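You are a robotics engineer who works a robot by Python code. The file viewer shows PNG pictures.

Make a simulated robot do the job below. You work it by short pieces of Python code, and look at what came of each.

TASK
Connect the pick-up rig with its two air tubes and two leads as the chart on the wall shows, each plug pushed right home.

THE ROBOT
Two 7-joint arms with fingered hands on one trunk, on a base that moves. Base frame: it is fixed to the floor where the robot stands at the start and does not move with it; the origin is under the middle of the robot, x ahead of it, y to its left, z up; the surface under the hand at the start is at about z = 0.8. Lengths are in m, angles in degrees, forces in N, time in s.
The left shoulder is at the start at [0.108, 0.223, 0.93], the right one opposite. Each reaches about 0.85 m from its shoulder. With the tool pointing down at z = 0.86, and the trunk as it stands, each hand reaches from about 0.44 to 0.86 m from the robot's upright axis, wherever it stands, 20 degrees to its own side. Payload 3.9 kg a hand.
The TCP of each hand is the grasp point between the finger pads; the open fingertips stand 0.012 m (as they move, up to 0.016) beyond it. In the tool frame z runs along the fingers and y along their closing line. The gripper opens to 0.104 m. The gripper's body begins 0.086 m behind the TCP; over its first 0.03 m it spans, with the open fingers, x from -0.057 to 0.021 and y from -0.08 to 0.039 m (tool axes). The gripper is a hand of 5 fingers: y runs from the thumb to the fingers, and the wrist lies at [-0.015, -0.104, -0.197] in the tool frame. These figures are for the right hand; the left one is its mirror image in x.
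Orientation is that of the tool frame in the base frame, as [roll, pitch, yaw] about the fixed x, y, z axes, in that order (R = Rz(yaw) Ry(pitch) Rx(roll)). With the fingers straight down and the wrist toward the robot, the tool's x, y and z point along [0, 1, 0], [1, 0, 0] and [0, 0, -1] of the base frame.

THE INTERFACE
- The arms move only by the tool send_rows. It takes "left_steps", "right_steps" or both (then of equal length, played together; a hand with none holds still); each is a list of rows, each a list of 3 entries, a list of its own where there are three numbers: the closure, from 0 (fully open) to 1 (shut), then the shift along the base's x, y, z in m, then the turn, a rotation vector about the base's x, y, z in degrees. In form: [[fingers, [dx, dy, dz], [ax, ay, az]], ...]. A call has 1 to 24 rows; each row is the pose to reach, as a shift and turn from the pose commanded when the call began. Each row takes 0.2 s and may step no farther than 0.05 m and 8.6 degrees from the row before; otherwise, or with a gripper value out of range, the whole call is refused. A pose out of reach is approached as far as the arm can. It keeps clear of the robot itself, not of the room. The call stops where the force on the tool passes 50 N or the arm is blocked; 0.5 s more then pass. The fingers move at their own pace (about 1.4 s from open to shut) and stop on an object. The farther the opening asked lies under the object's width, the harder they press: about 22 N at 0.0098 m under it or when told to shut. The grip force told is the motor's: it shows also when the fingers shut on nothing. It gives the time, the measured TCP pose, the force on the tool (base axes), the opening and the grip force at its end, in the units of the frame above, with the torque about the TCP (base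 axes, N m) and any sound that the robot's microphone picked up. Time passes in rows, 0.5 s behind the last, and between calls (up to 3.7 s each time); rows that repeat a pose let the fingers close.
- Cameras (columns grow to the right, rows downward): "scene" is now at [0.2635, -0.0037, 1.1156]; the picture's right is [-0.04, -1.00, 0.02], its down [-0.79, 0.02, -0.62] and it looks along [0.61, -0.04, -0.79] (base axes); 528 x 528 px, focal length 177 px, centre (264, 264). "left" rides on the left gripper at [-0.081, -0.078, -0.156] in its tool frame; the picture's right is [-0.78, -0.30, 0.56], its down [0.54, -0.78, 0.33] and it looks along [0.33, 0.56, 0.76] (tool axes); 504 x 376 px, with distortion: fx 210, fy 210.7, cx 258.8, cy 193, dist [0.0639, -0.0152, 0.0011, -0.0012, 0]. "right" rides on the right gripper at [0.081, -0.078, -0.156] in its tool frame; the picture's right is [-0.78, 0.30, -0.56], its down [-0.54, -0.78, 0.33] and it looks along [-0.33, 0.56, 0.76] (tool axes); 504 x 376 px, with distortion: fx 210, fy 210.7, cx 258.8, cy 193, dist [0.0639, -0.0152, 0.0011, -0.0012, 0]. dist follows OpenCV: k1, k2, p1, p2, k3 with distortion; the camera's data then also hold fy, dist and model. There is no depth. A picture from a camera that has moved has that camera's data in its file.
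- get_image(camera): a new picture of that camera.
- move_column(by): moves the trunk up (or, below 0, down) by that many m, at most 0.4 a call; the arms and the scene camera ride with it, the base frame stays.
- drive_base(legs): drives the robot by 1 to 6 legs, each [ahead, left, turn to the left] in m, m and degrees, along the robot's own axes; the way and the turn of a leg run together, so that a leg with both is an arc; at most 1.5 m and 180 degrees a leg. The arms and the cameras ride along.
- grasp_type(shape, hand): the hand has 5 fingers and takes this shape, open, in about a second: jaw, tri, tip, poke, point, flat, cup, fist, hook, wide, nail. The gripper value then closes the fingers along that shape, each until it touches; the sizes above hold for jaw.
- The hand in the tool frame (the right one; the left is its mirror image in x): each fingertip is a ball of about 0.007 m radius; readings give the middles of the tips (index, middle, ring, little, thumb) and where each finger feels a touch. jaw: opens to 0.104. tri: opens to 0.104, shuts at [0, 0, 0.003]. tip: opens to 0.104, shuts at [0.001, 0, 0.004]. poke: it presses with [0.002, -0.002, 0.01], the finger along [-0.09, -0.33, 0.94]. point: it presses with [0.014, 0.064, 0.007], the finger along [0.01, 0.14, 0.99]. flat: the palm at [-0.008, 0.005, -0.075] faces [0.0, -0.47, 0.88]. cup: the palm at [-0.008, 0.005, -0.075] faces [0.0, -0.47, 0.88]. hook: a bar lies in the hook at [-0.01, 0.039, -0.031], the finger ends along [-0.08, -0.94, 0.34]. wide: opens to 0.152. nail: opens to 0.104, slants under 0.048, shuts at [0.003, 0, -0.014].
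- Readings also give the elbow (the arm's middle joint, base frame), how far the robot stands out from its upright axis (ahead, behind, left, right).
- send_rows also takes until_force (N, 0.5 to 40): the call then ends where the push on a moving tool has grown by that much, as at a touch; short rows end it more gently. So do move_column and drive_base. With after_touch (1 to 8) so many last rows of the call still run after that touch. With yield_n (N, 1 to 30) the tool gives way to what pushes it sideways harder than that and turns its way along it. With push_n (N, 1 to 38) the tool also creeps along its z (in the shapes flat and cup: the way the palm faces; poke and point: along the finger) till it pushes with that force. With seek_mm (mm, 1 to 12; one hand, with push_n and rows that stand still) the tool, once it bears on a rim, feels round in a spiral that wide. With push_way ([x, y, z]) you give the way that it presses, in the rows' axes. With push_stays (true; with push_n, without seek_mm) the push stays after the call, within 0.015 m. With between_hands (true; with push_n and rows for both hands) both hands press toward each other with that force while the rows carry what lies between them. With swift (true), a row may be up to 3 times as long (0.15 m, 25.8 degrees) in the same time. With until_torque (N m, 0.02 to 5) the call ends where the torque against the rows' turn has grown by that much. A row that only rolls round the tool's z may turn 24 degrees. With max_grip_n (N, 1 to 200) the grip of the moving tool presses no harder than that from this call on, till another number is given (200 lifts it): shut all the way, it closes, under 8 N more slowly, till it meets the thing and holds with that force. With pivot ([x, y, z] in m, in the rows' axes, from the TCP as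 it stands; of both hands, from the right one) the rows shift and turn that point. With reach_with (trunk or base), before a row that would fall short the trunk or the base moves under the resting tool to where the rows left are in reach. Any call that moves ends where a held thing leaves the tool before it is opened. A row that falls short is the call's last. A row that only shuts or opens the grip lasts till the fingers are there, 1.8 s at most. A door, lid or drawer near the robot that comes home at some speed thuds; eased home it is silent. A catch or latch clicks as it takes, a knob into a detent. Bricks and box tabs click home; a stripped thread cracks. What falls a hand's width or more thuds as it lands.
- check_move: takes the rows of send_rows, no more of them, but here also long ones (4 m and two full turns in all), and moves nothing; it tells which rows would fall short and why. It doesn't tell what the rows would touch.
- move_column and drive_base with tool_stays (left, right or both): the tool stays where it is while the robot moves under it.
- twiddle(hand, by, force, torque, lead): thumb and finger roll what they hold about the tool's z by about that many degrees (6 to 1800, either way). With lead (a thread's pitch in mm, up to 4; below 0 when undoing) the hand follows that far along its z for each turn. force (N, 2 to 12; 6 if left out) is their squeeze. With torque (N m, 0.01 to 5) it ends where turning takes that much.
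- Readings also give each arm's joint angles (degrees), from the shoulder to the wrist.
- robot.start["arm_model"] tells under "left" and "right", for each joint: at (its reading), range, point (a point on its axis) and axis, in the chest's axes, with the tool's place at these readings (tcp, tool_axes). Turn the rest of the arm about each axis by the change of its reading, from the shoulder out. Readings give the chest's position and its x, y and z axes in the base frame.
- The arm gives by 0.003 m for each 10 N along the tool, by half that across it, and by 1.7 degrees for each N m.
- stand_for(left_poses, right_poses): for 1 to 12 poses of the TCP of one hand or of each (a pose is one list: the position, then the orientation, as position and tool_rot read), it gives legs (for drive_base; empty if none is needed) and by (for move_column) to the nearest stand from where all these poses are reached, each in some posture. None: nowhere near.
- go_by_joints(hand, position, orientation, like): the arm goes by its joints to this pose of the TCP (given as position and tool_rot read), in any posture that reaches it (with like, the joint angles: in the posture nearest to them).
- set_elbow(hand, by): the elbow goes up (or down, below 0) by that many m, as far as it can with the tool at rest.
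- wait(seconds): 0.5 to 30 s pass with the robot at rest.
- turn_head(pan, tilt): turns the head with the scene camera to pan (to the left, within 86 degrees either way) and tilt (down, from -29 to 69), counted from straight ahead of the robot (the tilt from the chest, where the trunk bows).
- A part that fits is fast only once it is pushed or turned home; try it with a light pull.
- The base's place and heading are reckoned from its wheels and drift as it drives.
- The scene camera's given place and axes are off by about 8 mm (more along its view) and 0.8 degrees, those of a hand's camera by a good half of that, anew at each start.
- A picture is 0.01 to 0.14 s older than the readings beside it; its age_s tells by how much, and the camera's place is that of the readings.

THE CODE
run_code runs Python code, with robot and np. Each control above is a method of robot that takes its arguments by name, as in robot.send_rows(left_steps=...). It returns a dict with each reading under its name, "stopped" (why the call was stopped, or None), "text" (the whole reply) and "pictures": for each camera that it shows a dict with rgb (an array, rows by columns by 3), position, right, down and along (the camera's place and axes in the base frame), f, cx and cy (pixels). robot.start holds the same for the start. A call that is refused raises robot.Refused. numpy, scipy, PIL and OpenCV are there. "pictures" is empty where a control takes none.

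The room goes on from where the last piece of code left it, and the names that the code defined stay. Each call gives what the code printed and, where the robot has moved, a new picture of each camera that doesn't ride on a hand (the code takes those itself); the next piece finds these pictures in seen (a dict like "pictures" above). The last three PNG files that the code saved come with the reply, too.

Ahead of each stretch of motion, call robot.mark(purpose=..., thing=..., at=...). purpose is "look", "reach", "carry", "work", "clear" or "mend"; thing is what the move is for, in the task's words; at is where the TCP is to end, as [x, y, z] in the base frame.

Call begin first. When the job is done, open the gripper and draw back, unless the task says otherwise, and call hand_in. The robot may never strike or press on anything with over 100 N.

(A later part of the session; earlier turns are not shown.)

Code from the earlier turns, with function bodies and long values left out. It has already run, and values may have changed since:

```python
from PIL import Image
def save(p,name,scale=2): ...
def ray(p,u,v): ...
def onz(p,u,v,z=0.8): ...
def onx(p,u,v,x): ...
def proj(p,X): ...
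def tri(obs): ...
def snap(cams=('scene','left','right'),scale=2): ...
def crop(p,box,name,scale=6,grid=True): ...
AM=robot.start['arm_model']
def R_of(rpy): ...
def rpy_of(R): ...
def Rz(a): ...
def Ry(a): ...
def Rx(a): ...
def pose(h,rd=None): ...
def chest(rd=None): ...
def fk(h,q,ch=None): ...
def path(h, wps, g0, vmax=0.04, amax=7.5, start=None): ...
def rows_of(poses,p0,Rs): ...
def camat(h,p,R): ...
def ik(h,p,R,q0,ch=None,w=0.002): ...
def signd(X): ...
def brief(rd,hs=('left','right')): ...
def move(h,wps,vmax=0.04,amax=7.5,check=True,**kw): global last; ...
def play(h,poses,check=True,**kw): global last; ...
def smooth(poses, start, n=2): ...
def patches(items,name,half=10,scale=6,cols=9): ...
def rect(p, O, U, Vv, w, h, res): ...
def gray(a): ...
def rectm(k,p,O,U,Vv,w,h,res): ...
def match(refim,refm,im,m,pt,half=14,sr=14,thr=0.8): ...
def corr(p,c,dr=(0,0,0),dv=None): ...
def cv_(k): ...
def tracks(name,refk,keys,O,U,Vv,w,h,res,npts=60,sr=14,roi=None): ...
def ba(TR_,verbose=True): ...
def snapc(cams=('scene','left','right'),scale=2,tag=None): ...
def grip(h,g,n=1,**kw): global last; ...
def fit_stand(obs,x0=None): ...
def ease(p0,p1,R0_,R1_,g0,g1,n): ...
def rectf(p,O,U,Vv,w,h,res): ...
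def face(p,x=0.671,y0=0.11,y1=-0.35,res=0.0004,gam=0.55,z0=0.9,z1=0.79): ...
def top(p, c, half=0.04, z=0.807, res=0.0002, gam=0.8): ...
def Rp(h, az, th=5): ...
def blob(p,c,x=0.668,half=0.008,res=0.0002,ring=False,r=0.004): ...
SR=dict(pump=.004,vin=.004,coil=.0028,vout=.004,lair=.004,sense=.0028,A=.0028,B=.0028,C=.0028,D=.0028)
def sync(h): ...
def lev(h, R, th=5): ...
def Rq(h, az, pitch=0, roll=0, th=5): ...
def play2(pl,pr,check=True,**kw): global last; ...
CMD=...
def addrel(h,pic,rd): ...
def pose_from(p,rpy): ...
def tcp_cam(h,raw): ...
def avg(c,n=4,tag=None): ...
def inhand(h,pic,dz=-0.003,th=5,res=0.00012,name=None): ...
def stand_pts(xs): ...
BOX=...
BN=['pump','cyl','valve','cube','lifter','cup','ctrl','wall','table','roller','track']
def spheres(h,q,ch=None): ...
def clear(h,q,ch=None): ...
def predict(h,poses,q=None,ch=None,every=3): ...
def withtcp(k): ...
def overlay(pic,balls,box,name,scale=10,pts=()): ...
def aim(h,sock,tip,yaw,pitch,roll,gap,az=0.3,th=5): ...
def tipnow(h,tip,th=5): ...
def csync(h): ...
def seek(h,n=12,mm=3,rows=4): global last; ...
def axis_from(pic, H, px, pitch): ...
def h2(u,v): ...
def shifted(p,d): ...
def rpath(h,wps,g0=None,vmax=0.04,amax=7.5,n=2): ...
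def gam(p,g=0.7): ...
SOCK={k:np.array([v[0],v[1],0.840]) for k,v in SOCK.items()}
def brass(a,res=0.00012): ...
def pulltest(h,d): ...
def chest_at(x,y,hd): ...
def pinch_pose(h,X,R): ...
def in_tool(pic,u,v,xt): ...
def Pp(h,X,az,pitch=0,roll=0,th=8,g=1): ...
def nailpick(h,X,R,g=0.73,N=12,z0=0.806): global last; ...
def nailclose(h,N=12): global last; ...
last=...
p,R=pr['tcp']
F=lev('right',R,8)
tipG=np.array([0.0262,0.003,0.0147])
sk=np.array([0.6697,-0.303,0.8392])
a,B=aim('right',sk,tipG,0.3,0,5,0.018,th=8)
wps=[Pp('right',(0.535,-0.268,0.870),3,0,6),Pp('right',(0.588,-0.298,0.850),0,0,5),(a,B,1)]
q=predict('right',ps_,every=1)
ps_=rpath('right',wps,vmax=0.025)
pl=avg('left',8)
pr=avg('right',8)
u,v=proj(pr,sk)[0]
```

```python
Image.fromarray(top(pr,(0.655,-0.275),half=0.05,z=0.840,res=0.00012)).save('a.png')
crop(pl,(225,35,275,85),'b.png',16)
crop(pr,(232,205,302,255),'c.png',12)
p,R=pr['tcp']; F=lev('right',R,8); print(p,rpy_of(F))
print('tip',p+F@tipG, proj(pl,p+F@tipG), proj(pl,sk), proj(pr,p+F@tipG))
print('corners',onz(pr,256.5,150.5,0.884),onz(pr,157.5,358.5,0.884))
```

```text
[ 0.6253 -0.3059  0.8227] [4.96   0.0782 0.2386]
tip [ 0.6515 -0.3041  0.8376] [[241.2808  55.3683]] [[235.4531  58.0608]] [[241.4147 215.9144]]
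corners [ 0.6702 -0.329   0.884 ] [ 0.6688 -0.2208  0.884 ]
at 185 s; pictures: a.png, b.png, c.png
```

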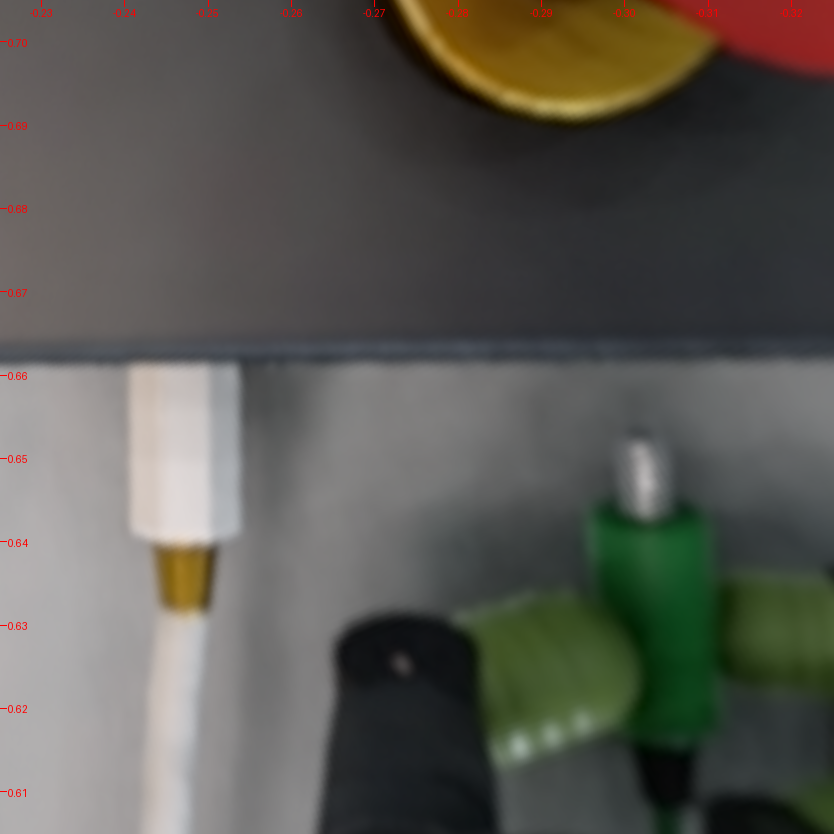

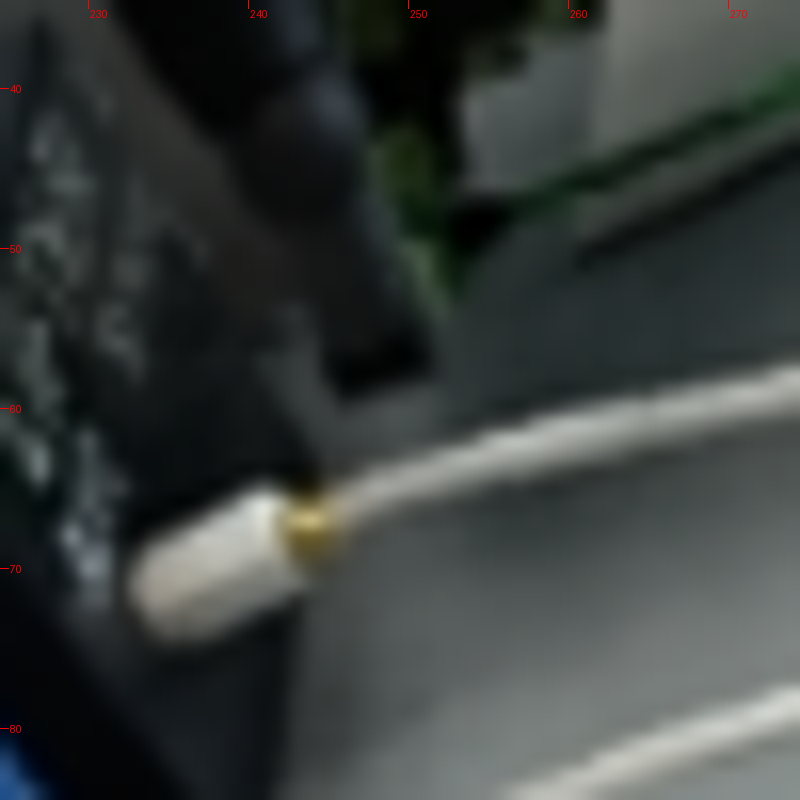

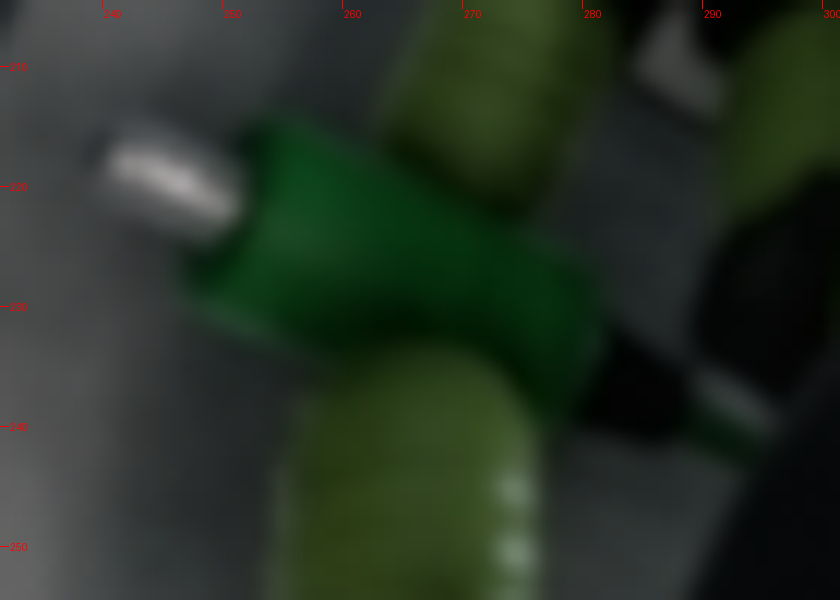

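```python
p,R=pr['tcp']; CMD['right']=(p,R); F=lev('right',R,8)
tipw=np.array([0.6518,-0.3036,0.837]); tipG=F.T@(tipw-p); print(tipG)
sk=np.array([0.6697,-0.3030,0.8395])
a,B=aim('right',sk,tipG,2.5,0,5,0.008,th=8); a2,_=aim('right',sk,tipG,2.5,0,5,-0.007,th=8)
print(a-p,a2-p)
robot.mark(purpose='work',thing='push green lead plug into LIFTER SENSE',at=list(map(float,a2+[0.002,0,0])))
ps_=path('right',[(a,B,1)],1,vmax=0.006,start=CMD['right'])+path('right',[(a2,B,1)],1,vmax=0.003,start=(a,B))
play('right',ps_,until_force=5,check=False)
pr=avg('right',4); p,R=pr['tcp']; print('tip',p+lev('right',R,8)@tipG)
Image.fromarray(top(pr,(0.655,-0.275),half=0.05,z=0.840,res=0.00012)).save('a.png')
```

```text
[0.0265 0.0034 0.014 ]
[0.0098 0.0017 0.0026] [0.0248 0.0018 0.0026]
right p [0.6428, -0.3022, 0.8247] rot [-174.9, -7.7, -3.2] F [-1.3, 0.1, -0.1] T [0.02, 0.0, 0.0] w 0.0071 ff 12.0 q [83.3, 37.2, -113.0, 79.6, -118.2, 82.5, -32.9]
t 187.4 stopped stopped in row 7 (right hand): the force on the tool changed by as much as was asked; the commanded pose now lies on the row's line, as far along as the tool got {'right_touch': [[0.0037, 0.006, -0.013], None, None, None, [0.0026, -0.0079, -0.0144]], "right joints allow a turn about the tool's z of": [120.0, -150.0], 'stopped in row 7 (right hand)': "the force on the tool changed by as much as was asked; the commanded pose now lies on the row's line, as far along as the tool got"}
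tip [ 0.6701 -0.3022  0.8392]
at 187 s; pictures: scene, a.png
```

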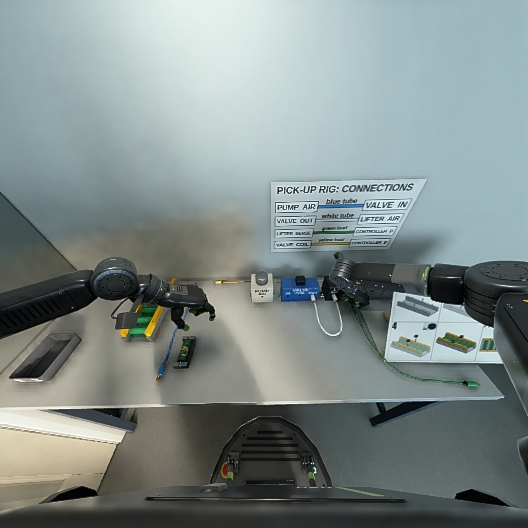

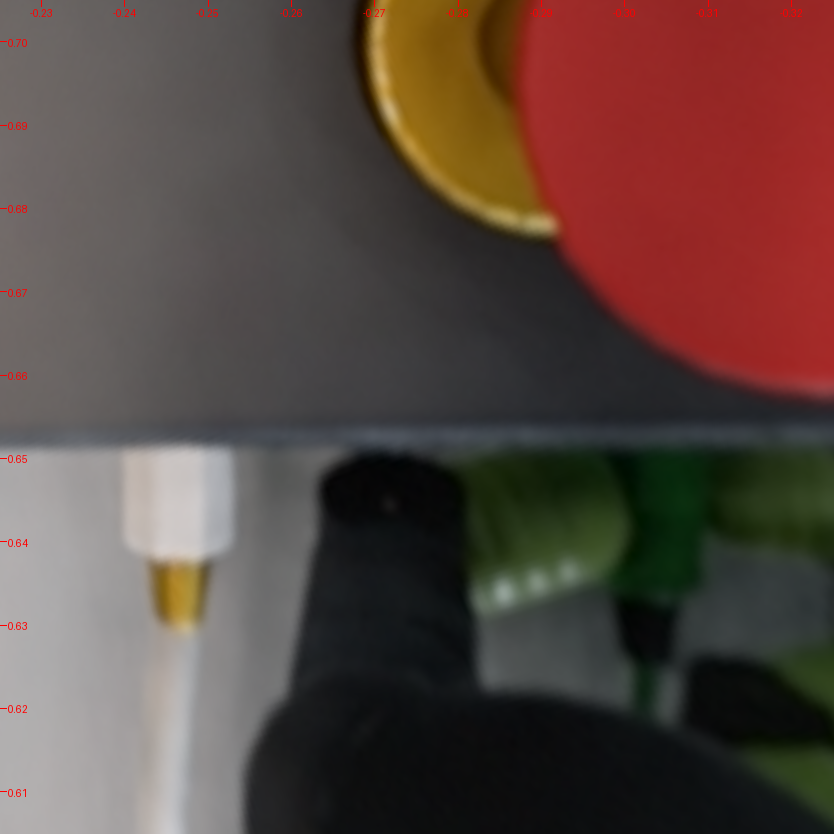

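```python
p,R=pr['tcp']; CMD['right']=(p,R)
move('right',[(p+[0.015,0,0],R,1)],vmax=0.003,until_force=20,max_grip_n=200,check=False)
print(last['text'][-600:])
pr=avg('right',4); p,R=pr['tcp']; print('tip',p+lev('right',R,8)@tipG)
Image.fromarray(top(pr,(0.655,-0.275),half=0.05,z=0.840,res=0.00012)).save('a.png')
pl=avg('left',8); crop(pl,(225,35,275,85),'b.png',16)
```

```text
right p [0.6479, -0.3042, 0.8247] rot [-175.2, -7.5, -3.2] F [-18.8, 0.4, 0.4] T [0.01, -0.3, -0.02] w 0.0058 ff 21.5 q [83.0, 36.0, -112.8, 76.6, -117.6, 82.1, -34.6]
t 189.0 stopped None {'right_touch': [[0.0029, 0.0061, -0.0126], None, None, None, [0.0013, -0.0075, -0.0138]], "right joints allow a turn about the tool's z of": [70.0, -150.0]}
-0.0368, -0.0046, -0.0704], [-0.0002, -0.0118, -0.0154]]
right_touch: [[0.0029, 0.0061, -0.0126], -, -, -, [0.0013, -0.0075, -0.0138]]
right_joint angles: [83.0, 36.0, -112.8, 76.6, -117.6, 82.1, -34.6]
right_elbow: [0.4008, -0.3786, 1.1689]
right joints allow a turn about the tool's z of: [70.0, -150.0]
trunk travel left (down, up): [-0.329, 0.062]
robot x, y, heading: [0.1194, 0.0272, -0.7]
stands out: [0.554, 0.351, 0.596, 0.478]
chest position: [0.0903, 0.0281, 1.2151]
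chest axes: [[0.9998, -0.0123, -0.0133], [0.0123, 0.9999, -0.0004], [0.0133, 0.0003, 0.9999]]
head pan, tilt: [-0.1, 40.0]
tip [ 0.6758 -0.3047  0.8387]
at 189 s; pictures: scene, a.png, b.png
```

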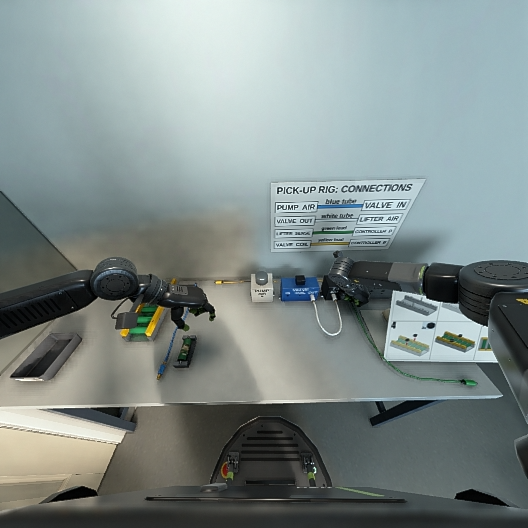

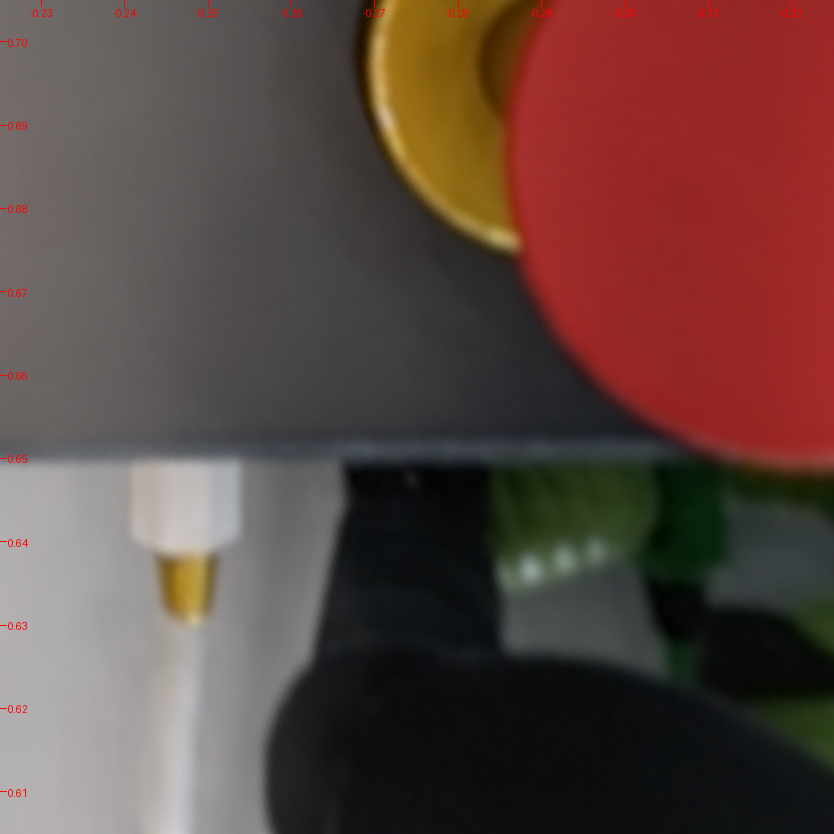

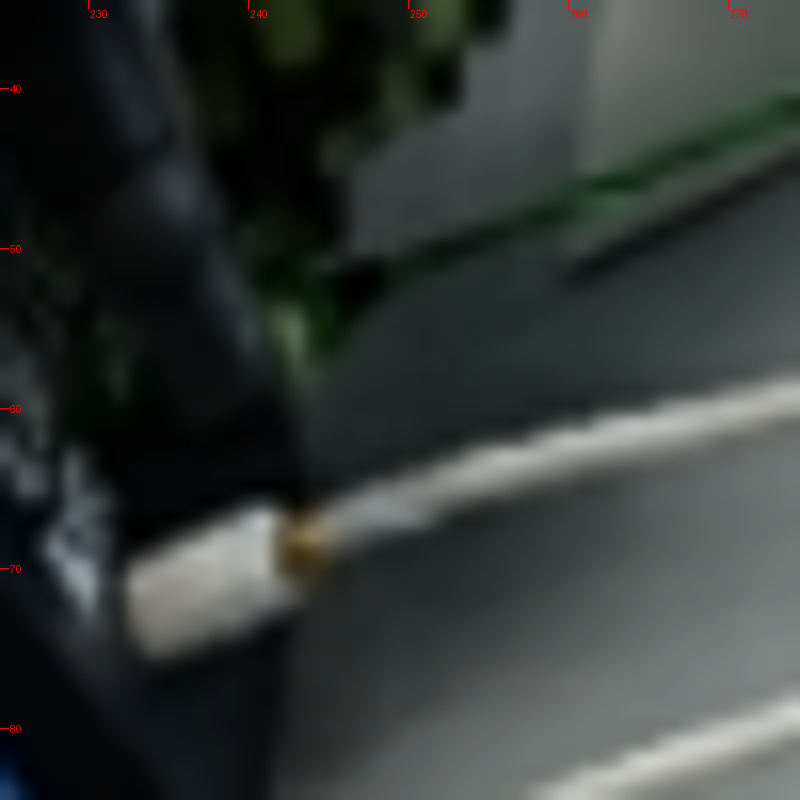

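```python
pl=avg('left',12); pr=avg('right',8)
crop(pl,(225,35,275,85),'b.png',16)
Image.fromarray(gam(pr,0.6) if False else np.clip(255*(np.clip(np.array(pr['rgb'],float)/255,0,1))**0.6,0,255).astype(np.uint8)).resize((1008,752),Image.BICUBIC).save('r.png')
pg=dict(pr); pg['rgb']=255*(np.clip(np.array(pr['rgb'],float)/255,0,1))**0.6
crop(pg,(240,205,310,255),'c.png',12)
def ony(p,u,v,y):
    o,d=ray(p,u,v); return o+d*(y-o[1])/d[1]
print(ony(pl,243.3,68.5,-0.2473),ony(pl,247.3,52.3,-0.304),ony(pl,262,46.3,-0.306))
print(pr['position'],pr['tcp'][0])
```

```text
[ 0.6347 -0.2473  0.8384] [ 0.6287 -0.304   0.8384] [ 0.5869 -0.306   0.833 ]
[ 0.7128 -0.2458  0.9898] [ 0.6492 -0.3058  0.8246]
at 189 s; pictures: b.png, r.png, c.png
```

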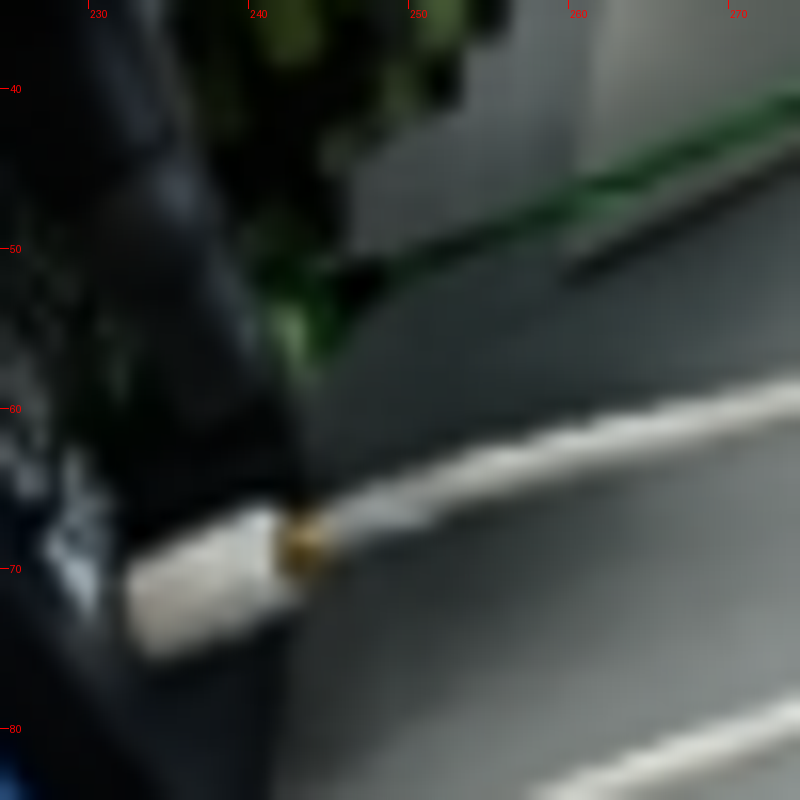

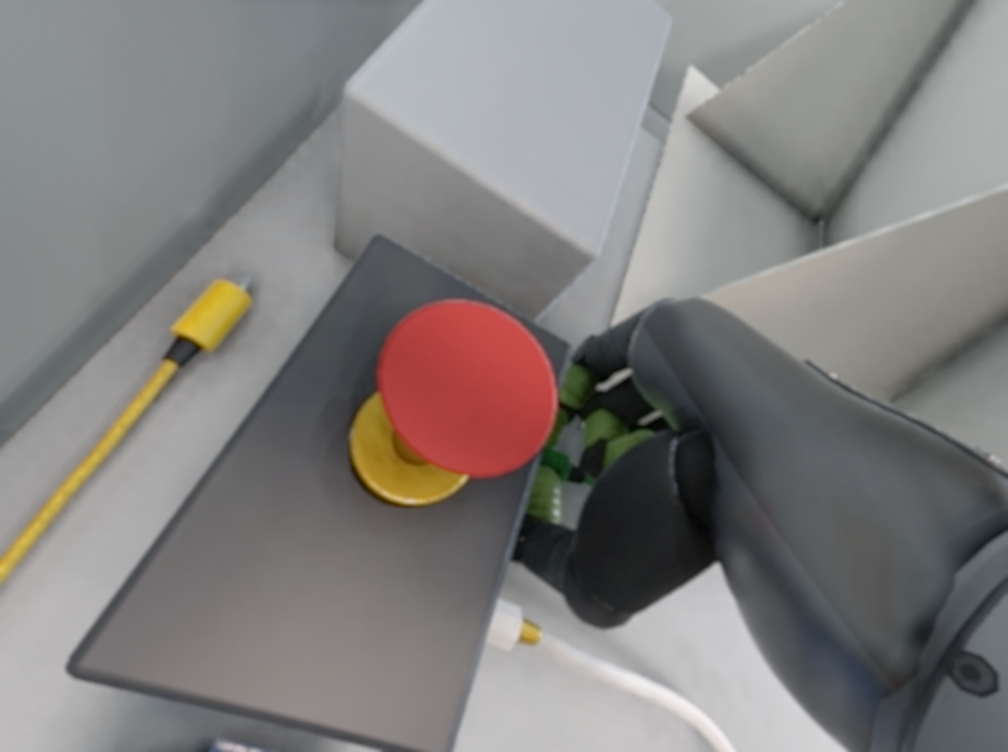

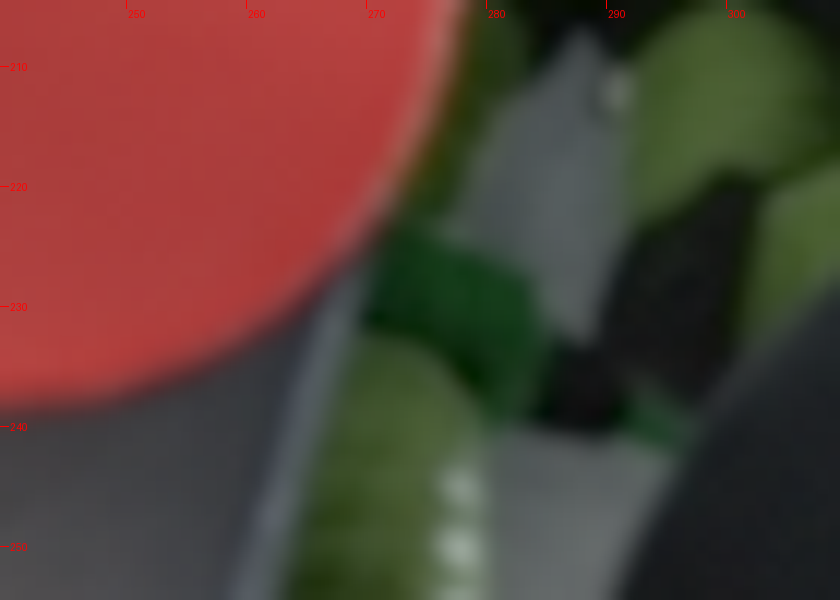

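```python
p,R=CMD['right']; print(p)
play('right',[(p+[0.0,0.0012,0],R,1),(p+[0.001,0.0025,0],R,1),(p+[0.0025,0.0025,0],R,1),(p+[0.004,0.0025,0],R,1),(p+[0.005,0.0025,0],R,1)],until_force=12,check=False)
pr=avg('right',4); p,R=pr['tcp']; print('tip',p+lev('right',R,8)@tipG)
pg=dict(pr); pg['rgb']=255*(np.clip(np.array(pr['rgb'],float)/255,0,1))**0.8
Image.fromarray(top(pg,(0.655,-0.275),half=0.05,z=0.840,res=0.00012)).save('a.png')
pl=avg('left',8); crop(pl,(225,35,275,85),'b.png',16)
```

```text
[ 0.6585 -0.3035  0.8251]
right p [0.6515, -0.3038, 0.8264] rot [-175.1, -7.7, -3.4] F [-19.2, -2.1, 1.8] T [0.03, -0.24, -0.09] w 0.0057 ff 22.1 q [82.9, 35.3, -112.6, 75.4, -117.3, 82.2, -35.0]
t 190.1 stopped None {'right_touch': [[0.0028, 0.0057, -0.014], None, None, None, [-0.0004, -0.0072, -0.0147]], "right joints allow a turn about the tool's z of": [70.0, -150.0], 'heard': 'snap'}
tip [ 0.68   -0.3028  0.8405]
at 190 s; pictures: scene, a.png, b.png
```

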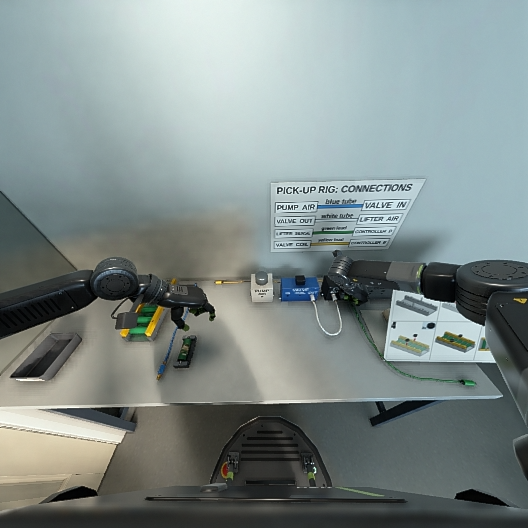

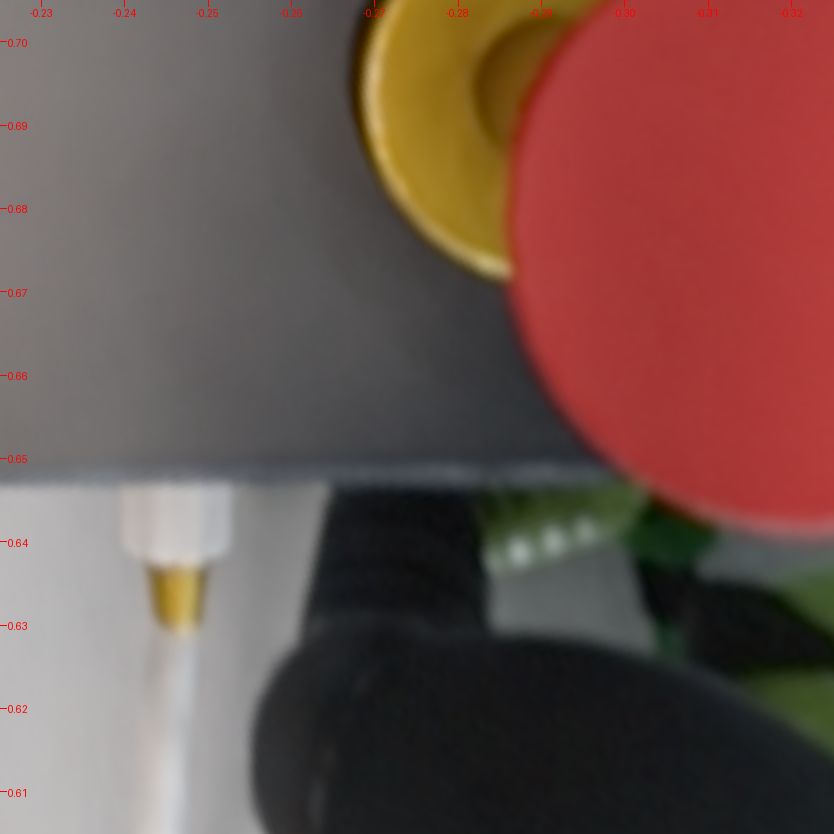

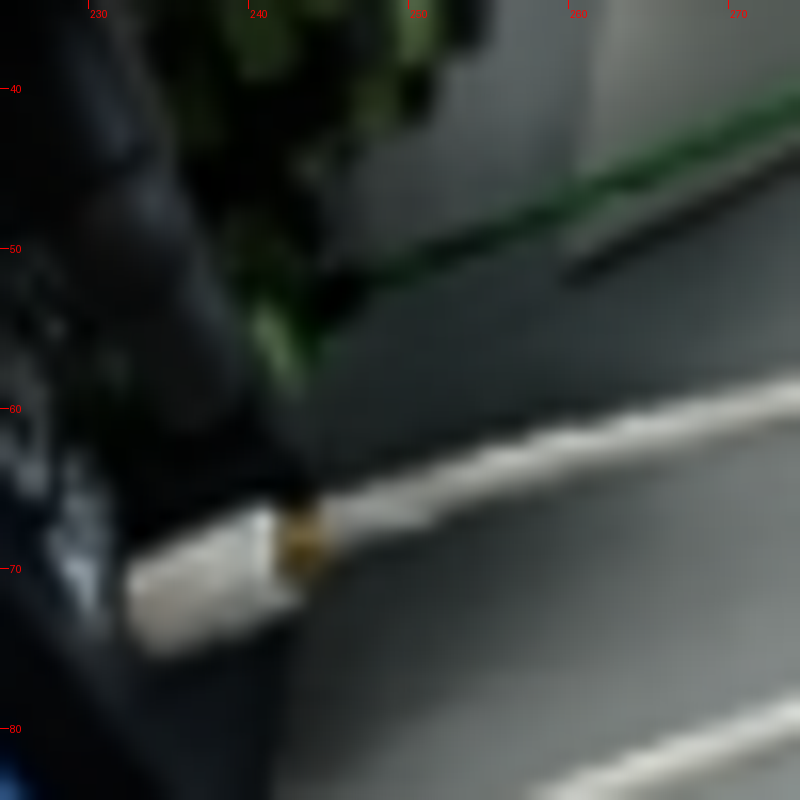

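```python
print(CMD['right'][0])
robot.mark(purpose='work',thing='light pull on green plug in LIFTER SENSE',at=list(map(float,CMD['right'][0]-[0.014,0,0])))
pulltest('right',0.014)
pr=avg('right',4)
pg=dict(pr); pg['rgb']=255*(np.clip(np.array(pr['rgb'],float)/255,0,1))**0.8
Image.fromarray(top(pg,(0.655,-0.275),half=0.05,z=0.840,res=0.00012)).save('a.png')
Image.fromarray(top(pg,(0.76,-0.24),half=0.09,z=0.8076,res=0.0002)).save('b.png')
```

```text
[ 0.6635 -0.301   0.8251]
right p [0.6487, -0.303, 0.8266] rot [-175.0, -7.9, -3.3] F [0.8, -2.0, 0.2] T [0.05, 0.02, -0.03] w 0.0053 ff 22.3 q [83.2, 36.4, -112.6, 77.9, -118.0, 82.5, -33.6]
t 191.2 stopped None {'left_mean force': [0.17, -0.2, 0.42], 'right_mean force': [1.08, -2.71, 0.17], 'right_touch': [[0.0047, 0.0048, -0.0129], None, None, None, [0.002, -0.0083, -0.0137]], "right joints allow a turn about the tool's z of": [90.0, -150.0]}
at 191 s; pictures: scene, a.png, b.png
```

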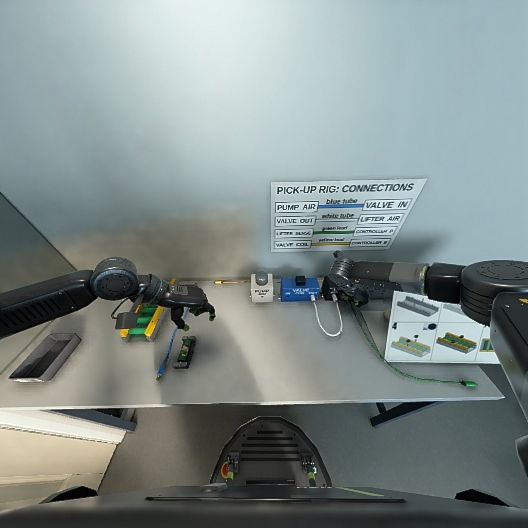

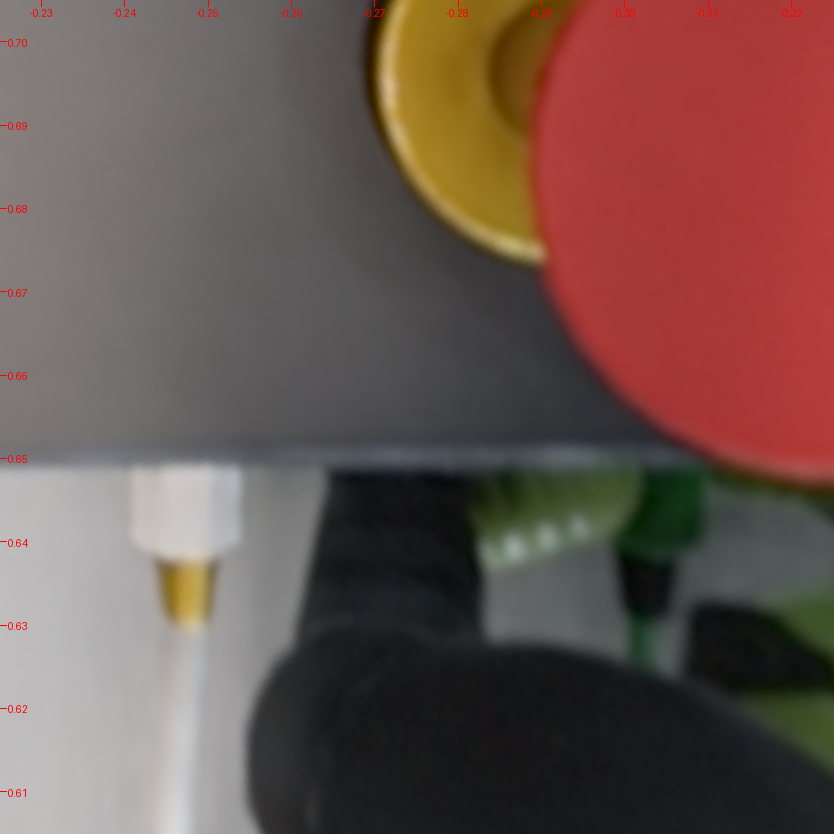

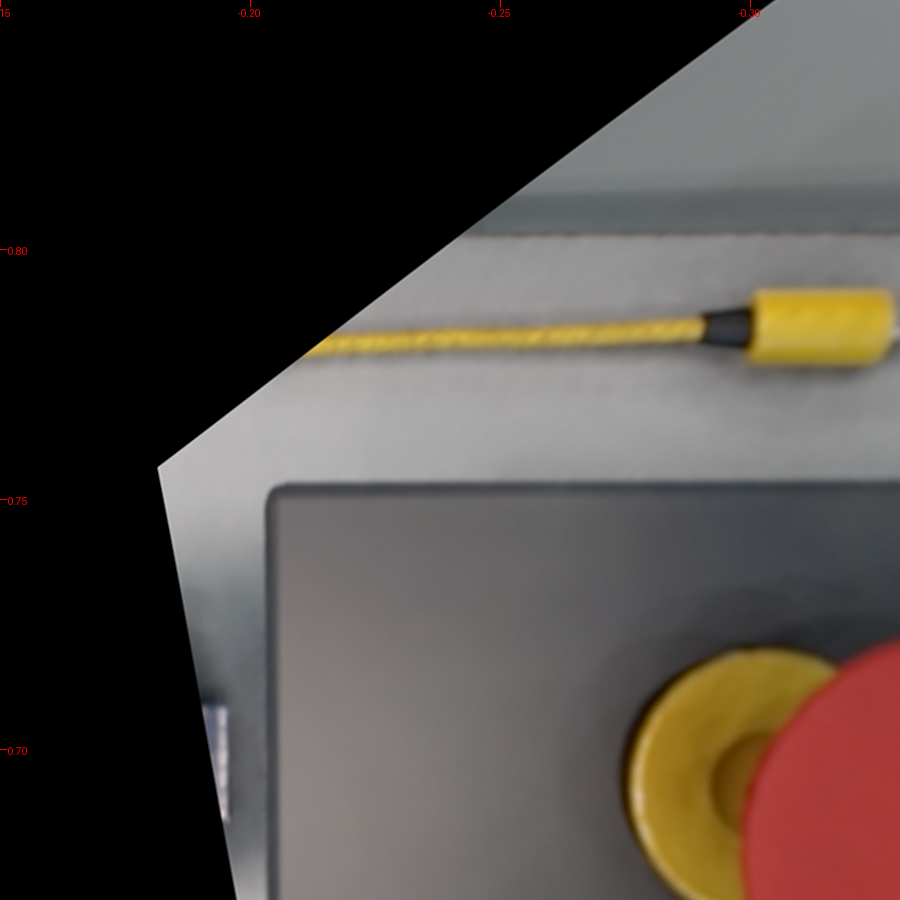

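```python
p,R=CMD['right']
play('right',[(p+[-0.0018,-0.0006,0],R,1),(p+[-0.0035,-0.0012,0],R,1)]+[(p+[-0.0035,-0.0012,0],R,1)]*2,check=False)
pr=avg('right',4)
pg=dict(pr); pg['rgb']=255*(np.clip(np.array(pr['rgb'],float)/255,0,1))**0.8
Image.fromarray(top(pg,(0.655,-0.275),half=0.05,z=0.840,res=0.00012)).save('a.png')
print(last['left_joint angles'],AM['left']['range'],AM['right']['range'])
print(last['left_fingertips'],last['right_fingertips'],last['left_elbow'])
print(BN,BOX)
```

```text
right p [0.6493, -0.3021, 0.8265] rot [-174.9, -7.8, -3.3] F [6.7, -1.7, -0.9] T [0.02, 0.13, -0.05] w 0.0053 ff 22.4 q [83.4, 36.8, -112.6, 78.7, -118.0, 82.6, -33.4]
t 192.1 stopped None {'left_mean force': [0.2, 0.13, -0.06], 'right_mean force': [6.65, -1.54, -1.69], 'right_touch': [[0.0042, 0.0059, -0.0127], None, None, None, [0.0018, -0.0073, -0.0136]], "right joints allow a turn about the tool's z of": [100.0, -150.0]}
[82.1, 72.0, -88.0, 125.2, 97.4, -51.3, -14.7] [[-66.0, 170.0], [-23.0, 147.0], [-147.0, 147.0], [2.0, 144.0], [-164.0, 164.0], [-115.0, 115.0], [-172.0, 172.0]] [[-66.0, 170.0], [-23.0, 147.0], [-147.0, 147.0], [2.0, 144.0], [-164.0, 164.0], [-115.0, 115.0], [-172.0, 172.0]]
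[[0.0001, 0.0328, 0.0041], [0.0079, -0.0038, -0.0481], [0.0254, -0.0071, -0.055], [0.0357, -0.0081, -0.0626], [0.0014, -0.0336, 0.0031]] [[0.0031, 0.0096, -0.0133], [-0.008, -0.0021, -0.0584], [-0.0254, -0.0039, -0.0658], [-0.0368, -0.0046, -0.0704], [0.0019, -0.012, -0.0157]] [0.2589, 0.5531, 1.1964]
['pump', 'cyl', 'valve', 'cube', 'lifter', 'cup', 'ctrl', 'wall', 'table', 'roller', 'track'] [((0.667, 0.003, 0.8), (0.75, 0.093, 0.886)), ((0.683, 0.02, 0.8), (0.737, 0.074, 0.917)), ((0.668, -0.181, 0.8), (0.73, -0.033, 0.886)), ((0.685, -0.122, 0.8), (0.715, -0.092, 0.912)), ((0.669, -0.324, 0.8), (0.74, -0.218, 0.886)), ((0.693, -0.286, 0.8), (0.718, -0.261, 0.935)), ((0.671, -0.568, 0.8), (0.77, -0.366, 0.886)), ((0.805, -2, 0), (1, 2, 3)), ((0.33, -0.63, 0.76), (0.8, 0.87, 0.8006)), ((0.42, 0.275, 0.8), (0.52, 0.325, 0.835)), ((0.5, 0.41, 0.8), (0.77, 0.53, 0.88))]
at 192 s; pictures: scene, a.png
```

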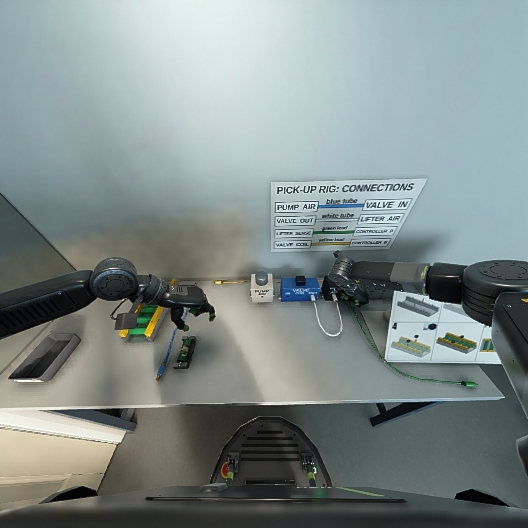

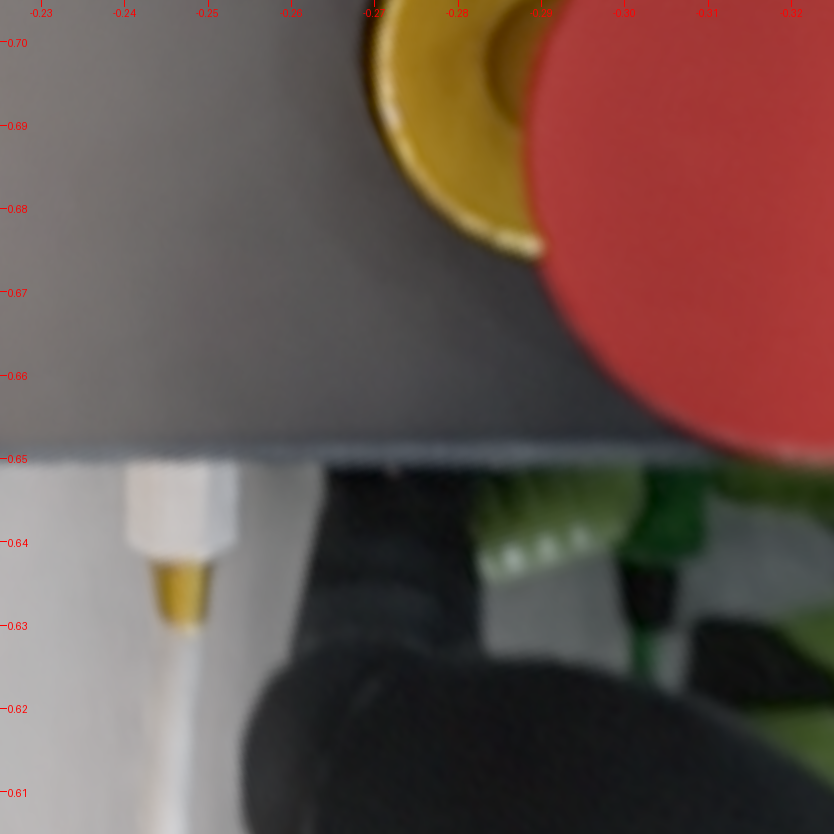

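```python
def Lp(X,az,th=0,g=0,roll=0): return (np.array(X,float),Rq('left',az,0,roll,th),g)
wl=[Lp((0.72,0.25,0.87),270),Lp((0.734,0.25,0.812),270),Lp((0.66,0.22,0.815),310,g=1),Lp((0.58,0.15,0.815),350,g=1),Lp((0.50,0.06,0.815),385,g=1),Lp((0.44,-0.02,0.815),400,g=1)]
pl_=path('left',wl,0.5,start=CMD['left'])
ql=predict('left',pl_,every=3)
print()
def Rr(X,az,th=8,g=0.73,roll=0): return (np.array(X,float),Rq('right',az,0,roll,th),g)
wr=[Rr((0.60,-0.29,0.885),0),Rr((0.50,-0.2,0.92),10),Rr((0.50,0.06,0.85),25),Rr((0.50,0.06,0.793),25),Rr((0.42,-0.1,0.80),45),Rr((0.38,-0.3,0.80),65),Rr((0.37,-0.48,0.80),75)]
pr_=path('right',wr,0.7,start=CMD['right'])
qr=predict('right',pr_,every=3)
```

```text
0 [0.496 0.218 0.967] [ 81.  70. -89. 122.  91. -49.  -7.] 0.0 0.0 elb [0.27 0.55 1.19] {}
3 [0.58  0.23  0.931] [ 78.  62. -90. 111.  71. -46.  19.] 0.0 0.0 elb [0.31 0.53 1.18] {}
6 [0.664 0.242 0.894] [ 74.  51. -89.  96.  55. -49.  44.] 0.0 0.0 elb [0.35 0.49 1.15] {}
9 [0.727 0.25  0.841] [ 70.  39. -89.  77.  46. -49.  55.] 0.0 0.0 elb [0.39 0.44 1.12] {'wall': (0.029, 'hand')}
12 [0.709 0.24  0.813] [ 66.  36. -88.  79.  35. -59.  75.] 0.0 0.0 elb [0.39 0.42 1.1 ] {}
15 [0.672 0.225 0.814] [ 64.  33. -86.  85.  30. -79.  96.] 0.0 0.0 elb [0.39 0.41 1.09] {}
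18 [0.633 0.197 0.815] [ 61.  26. -84.  87.  31. -97. 115.] 0.0 0.0 elb [0.4  0.37 1.07] {'cyl': (0.043, 'cam')}
21 [0.593 0.162 0.815] [  58.   18.  -79.   84.   33. -113.  133.] 0.0 0.0 elb [0.4  0.33 1.04] {'cyl': (0.043, 'cam')}
24 [0.548 0.114 0.815] [  67.   10.  -93.   79.   59. -114.  165.] 0.0 0.0 elb [0.43 0.28 1.08] {}
25 [0.532 0.096 0.815] [  67.    7.  -94.   75.   65. -114.  171.] 0.0037 1.5 elb [0.44 0.27 1.08] {}
26 [0.516 0.078 0.815] [  67.    3.  -93.   68.   69. -114.  171.] 0.0161 6.1 elb [0.43 0.24 1.08] {'cyl': (0.031, 'cam')}
27 [0.5   0.06  0.815] [  67.   -3.  -95.   56.   75. -114.  171.] 0.0281 10.1 elb [0.43 0.21 1.08] {'pump': (0.037, 'cam'), 'cyl': (0.015, 'cam')}
28 [0.48  0.033 0.815] [  69.  -16. -105.   37.   86. -114.  171.] 0.0375 12.7 elb [0.42 0.14 1.09] {'pump': (0.032, 'cam'), 'cyl': (0.029, 'cam'), 'valve': (0.024, 'cam'), 'cube': (0.044, 'cam')}
29 [0.46  0.007 0.815] [  67.  -22. -107.   27.   90. -114.  171.] 0.0427 14.3 elb [0.4  0.1  1.09] {'pump': (0.036, 'cam'), 'cyl': (0.042, 'cam'), 'valve': (0.019, 'cam'), 'cube': (0.034, 'cam')}
30 [ 0.44  -0.02   0.815] [  65.  -22. -100.   27.   87. -114.  171.] 0.0494 17.9 elb [0.4  0.1  1.08] {'pump': (0.034, 'cam'), 'valve': (0.014, 'cam'), 'cube': (0.034, 'cam')}

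0 [ 0.623 -0.296  0.855] [  87.   39. -114.   88. -119.   88.  -30.] 0.0 0.0 elb [ 0.39 -0.39  1.19] {'lifter': (0.04, 'hand')}
3 [ 0.55  -0.245  0.903] [  92.   41. -114.  111. -119.  100.  -20.] 0.0 0.0 elb [ 0.39 -0.4   1.21] {}
6 [ 0.5   -0.163  0.91 ] [  90.   32. -112.  120. -116.  107.   -9.] 0.0 0.0 elb [ 0.42 -0.36  1.2 ] {}
9 [ 0.5   -0.051  0.88 ] [  84.   12. -110.  109. -116.  107.   -7.] 0.0 0.0 elb [ 0.45 -0.25  1.17] {}
12 [0.5  0.06 0.85] [  80.   -6. -111.   91. -118.  105.  -12.] 0.0 0.0 elb [ 0.45 -0.15  1.15] {}
15 [0.484 0.028 0.794] [  76.   -2. -118.   95. -125.  100.  -10.] 0.0 0.0 elb [ 0.44 -0.17  1.12] {'table': (0.012, 'hand')}
18 [ 0.436 -0.068  0.799] [  80.   13. -128.  120. -136.   97.   -7.] 0.0 0.0 elb [ 0.45 -0.26  1.14] {}
21 [ 0.407 -0.167  0.8  ] [  87.   28. -146.  134. -157.   90.  -10.] 0.0 0.0 elb [ 0.42 -0.34  1.18] {}
22 [ 0.4 -0.2  0.8] [  86.   38. -146.  136. -163.   88.  -19.] 0.0027 1.7 elb [ 0.39 -0.39  1.18] {}
23 [ 0.393 -0.233  0.8  ] [  89.   47. -146.  136. -163.   82.  -30.] 0.0089 5.9 elb [ 0.36 -0.43  1.19] {}
24 [ 0.387 -0.267  0.8  ] [ -28.   -4.   23.  136. -163.   69. -171.] 0.009 6.3 elb [-0.01 -0.18  0.92] {'stand': (0.044, 'hand'), 'table': (0.014, 'hand')}
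25 [ 0.38 -0.3   0.8 ] [ -28.    0.   25.  135. -163.   70. -171.] 0.002 1.4 elb [-0.01 -0.2   0.92] {'stand': (0.034, 'hand')}
27 [ 0.376 -0.372  0.8  ] [ -31.   15.   31.  128. -149.   66. -171.] 0.0 0.0 elb [-0.02 -0.29  0.94] {'stand': (0.03, 'hand')}
30 [ 0.37 -0.48  0.8 ] [ -50.   46.   35.  111. -121.   41. -171.] 0.0 0.0 elb [-0.03 -0.44  1.06] {'stand': (0.031, 'hand')}
at 192 s; pictures: none, as the robot has not moved
```

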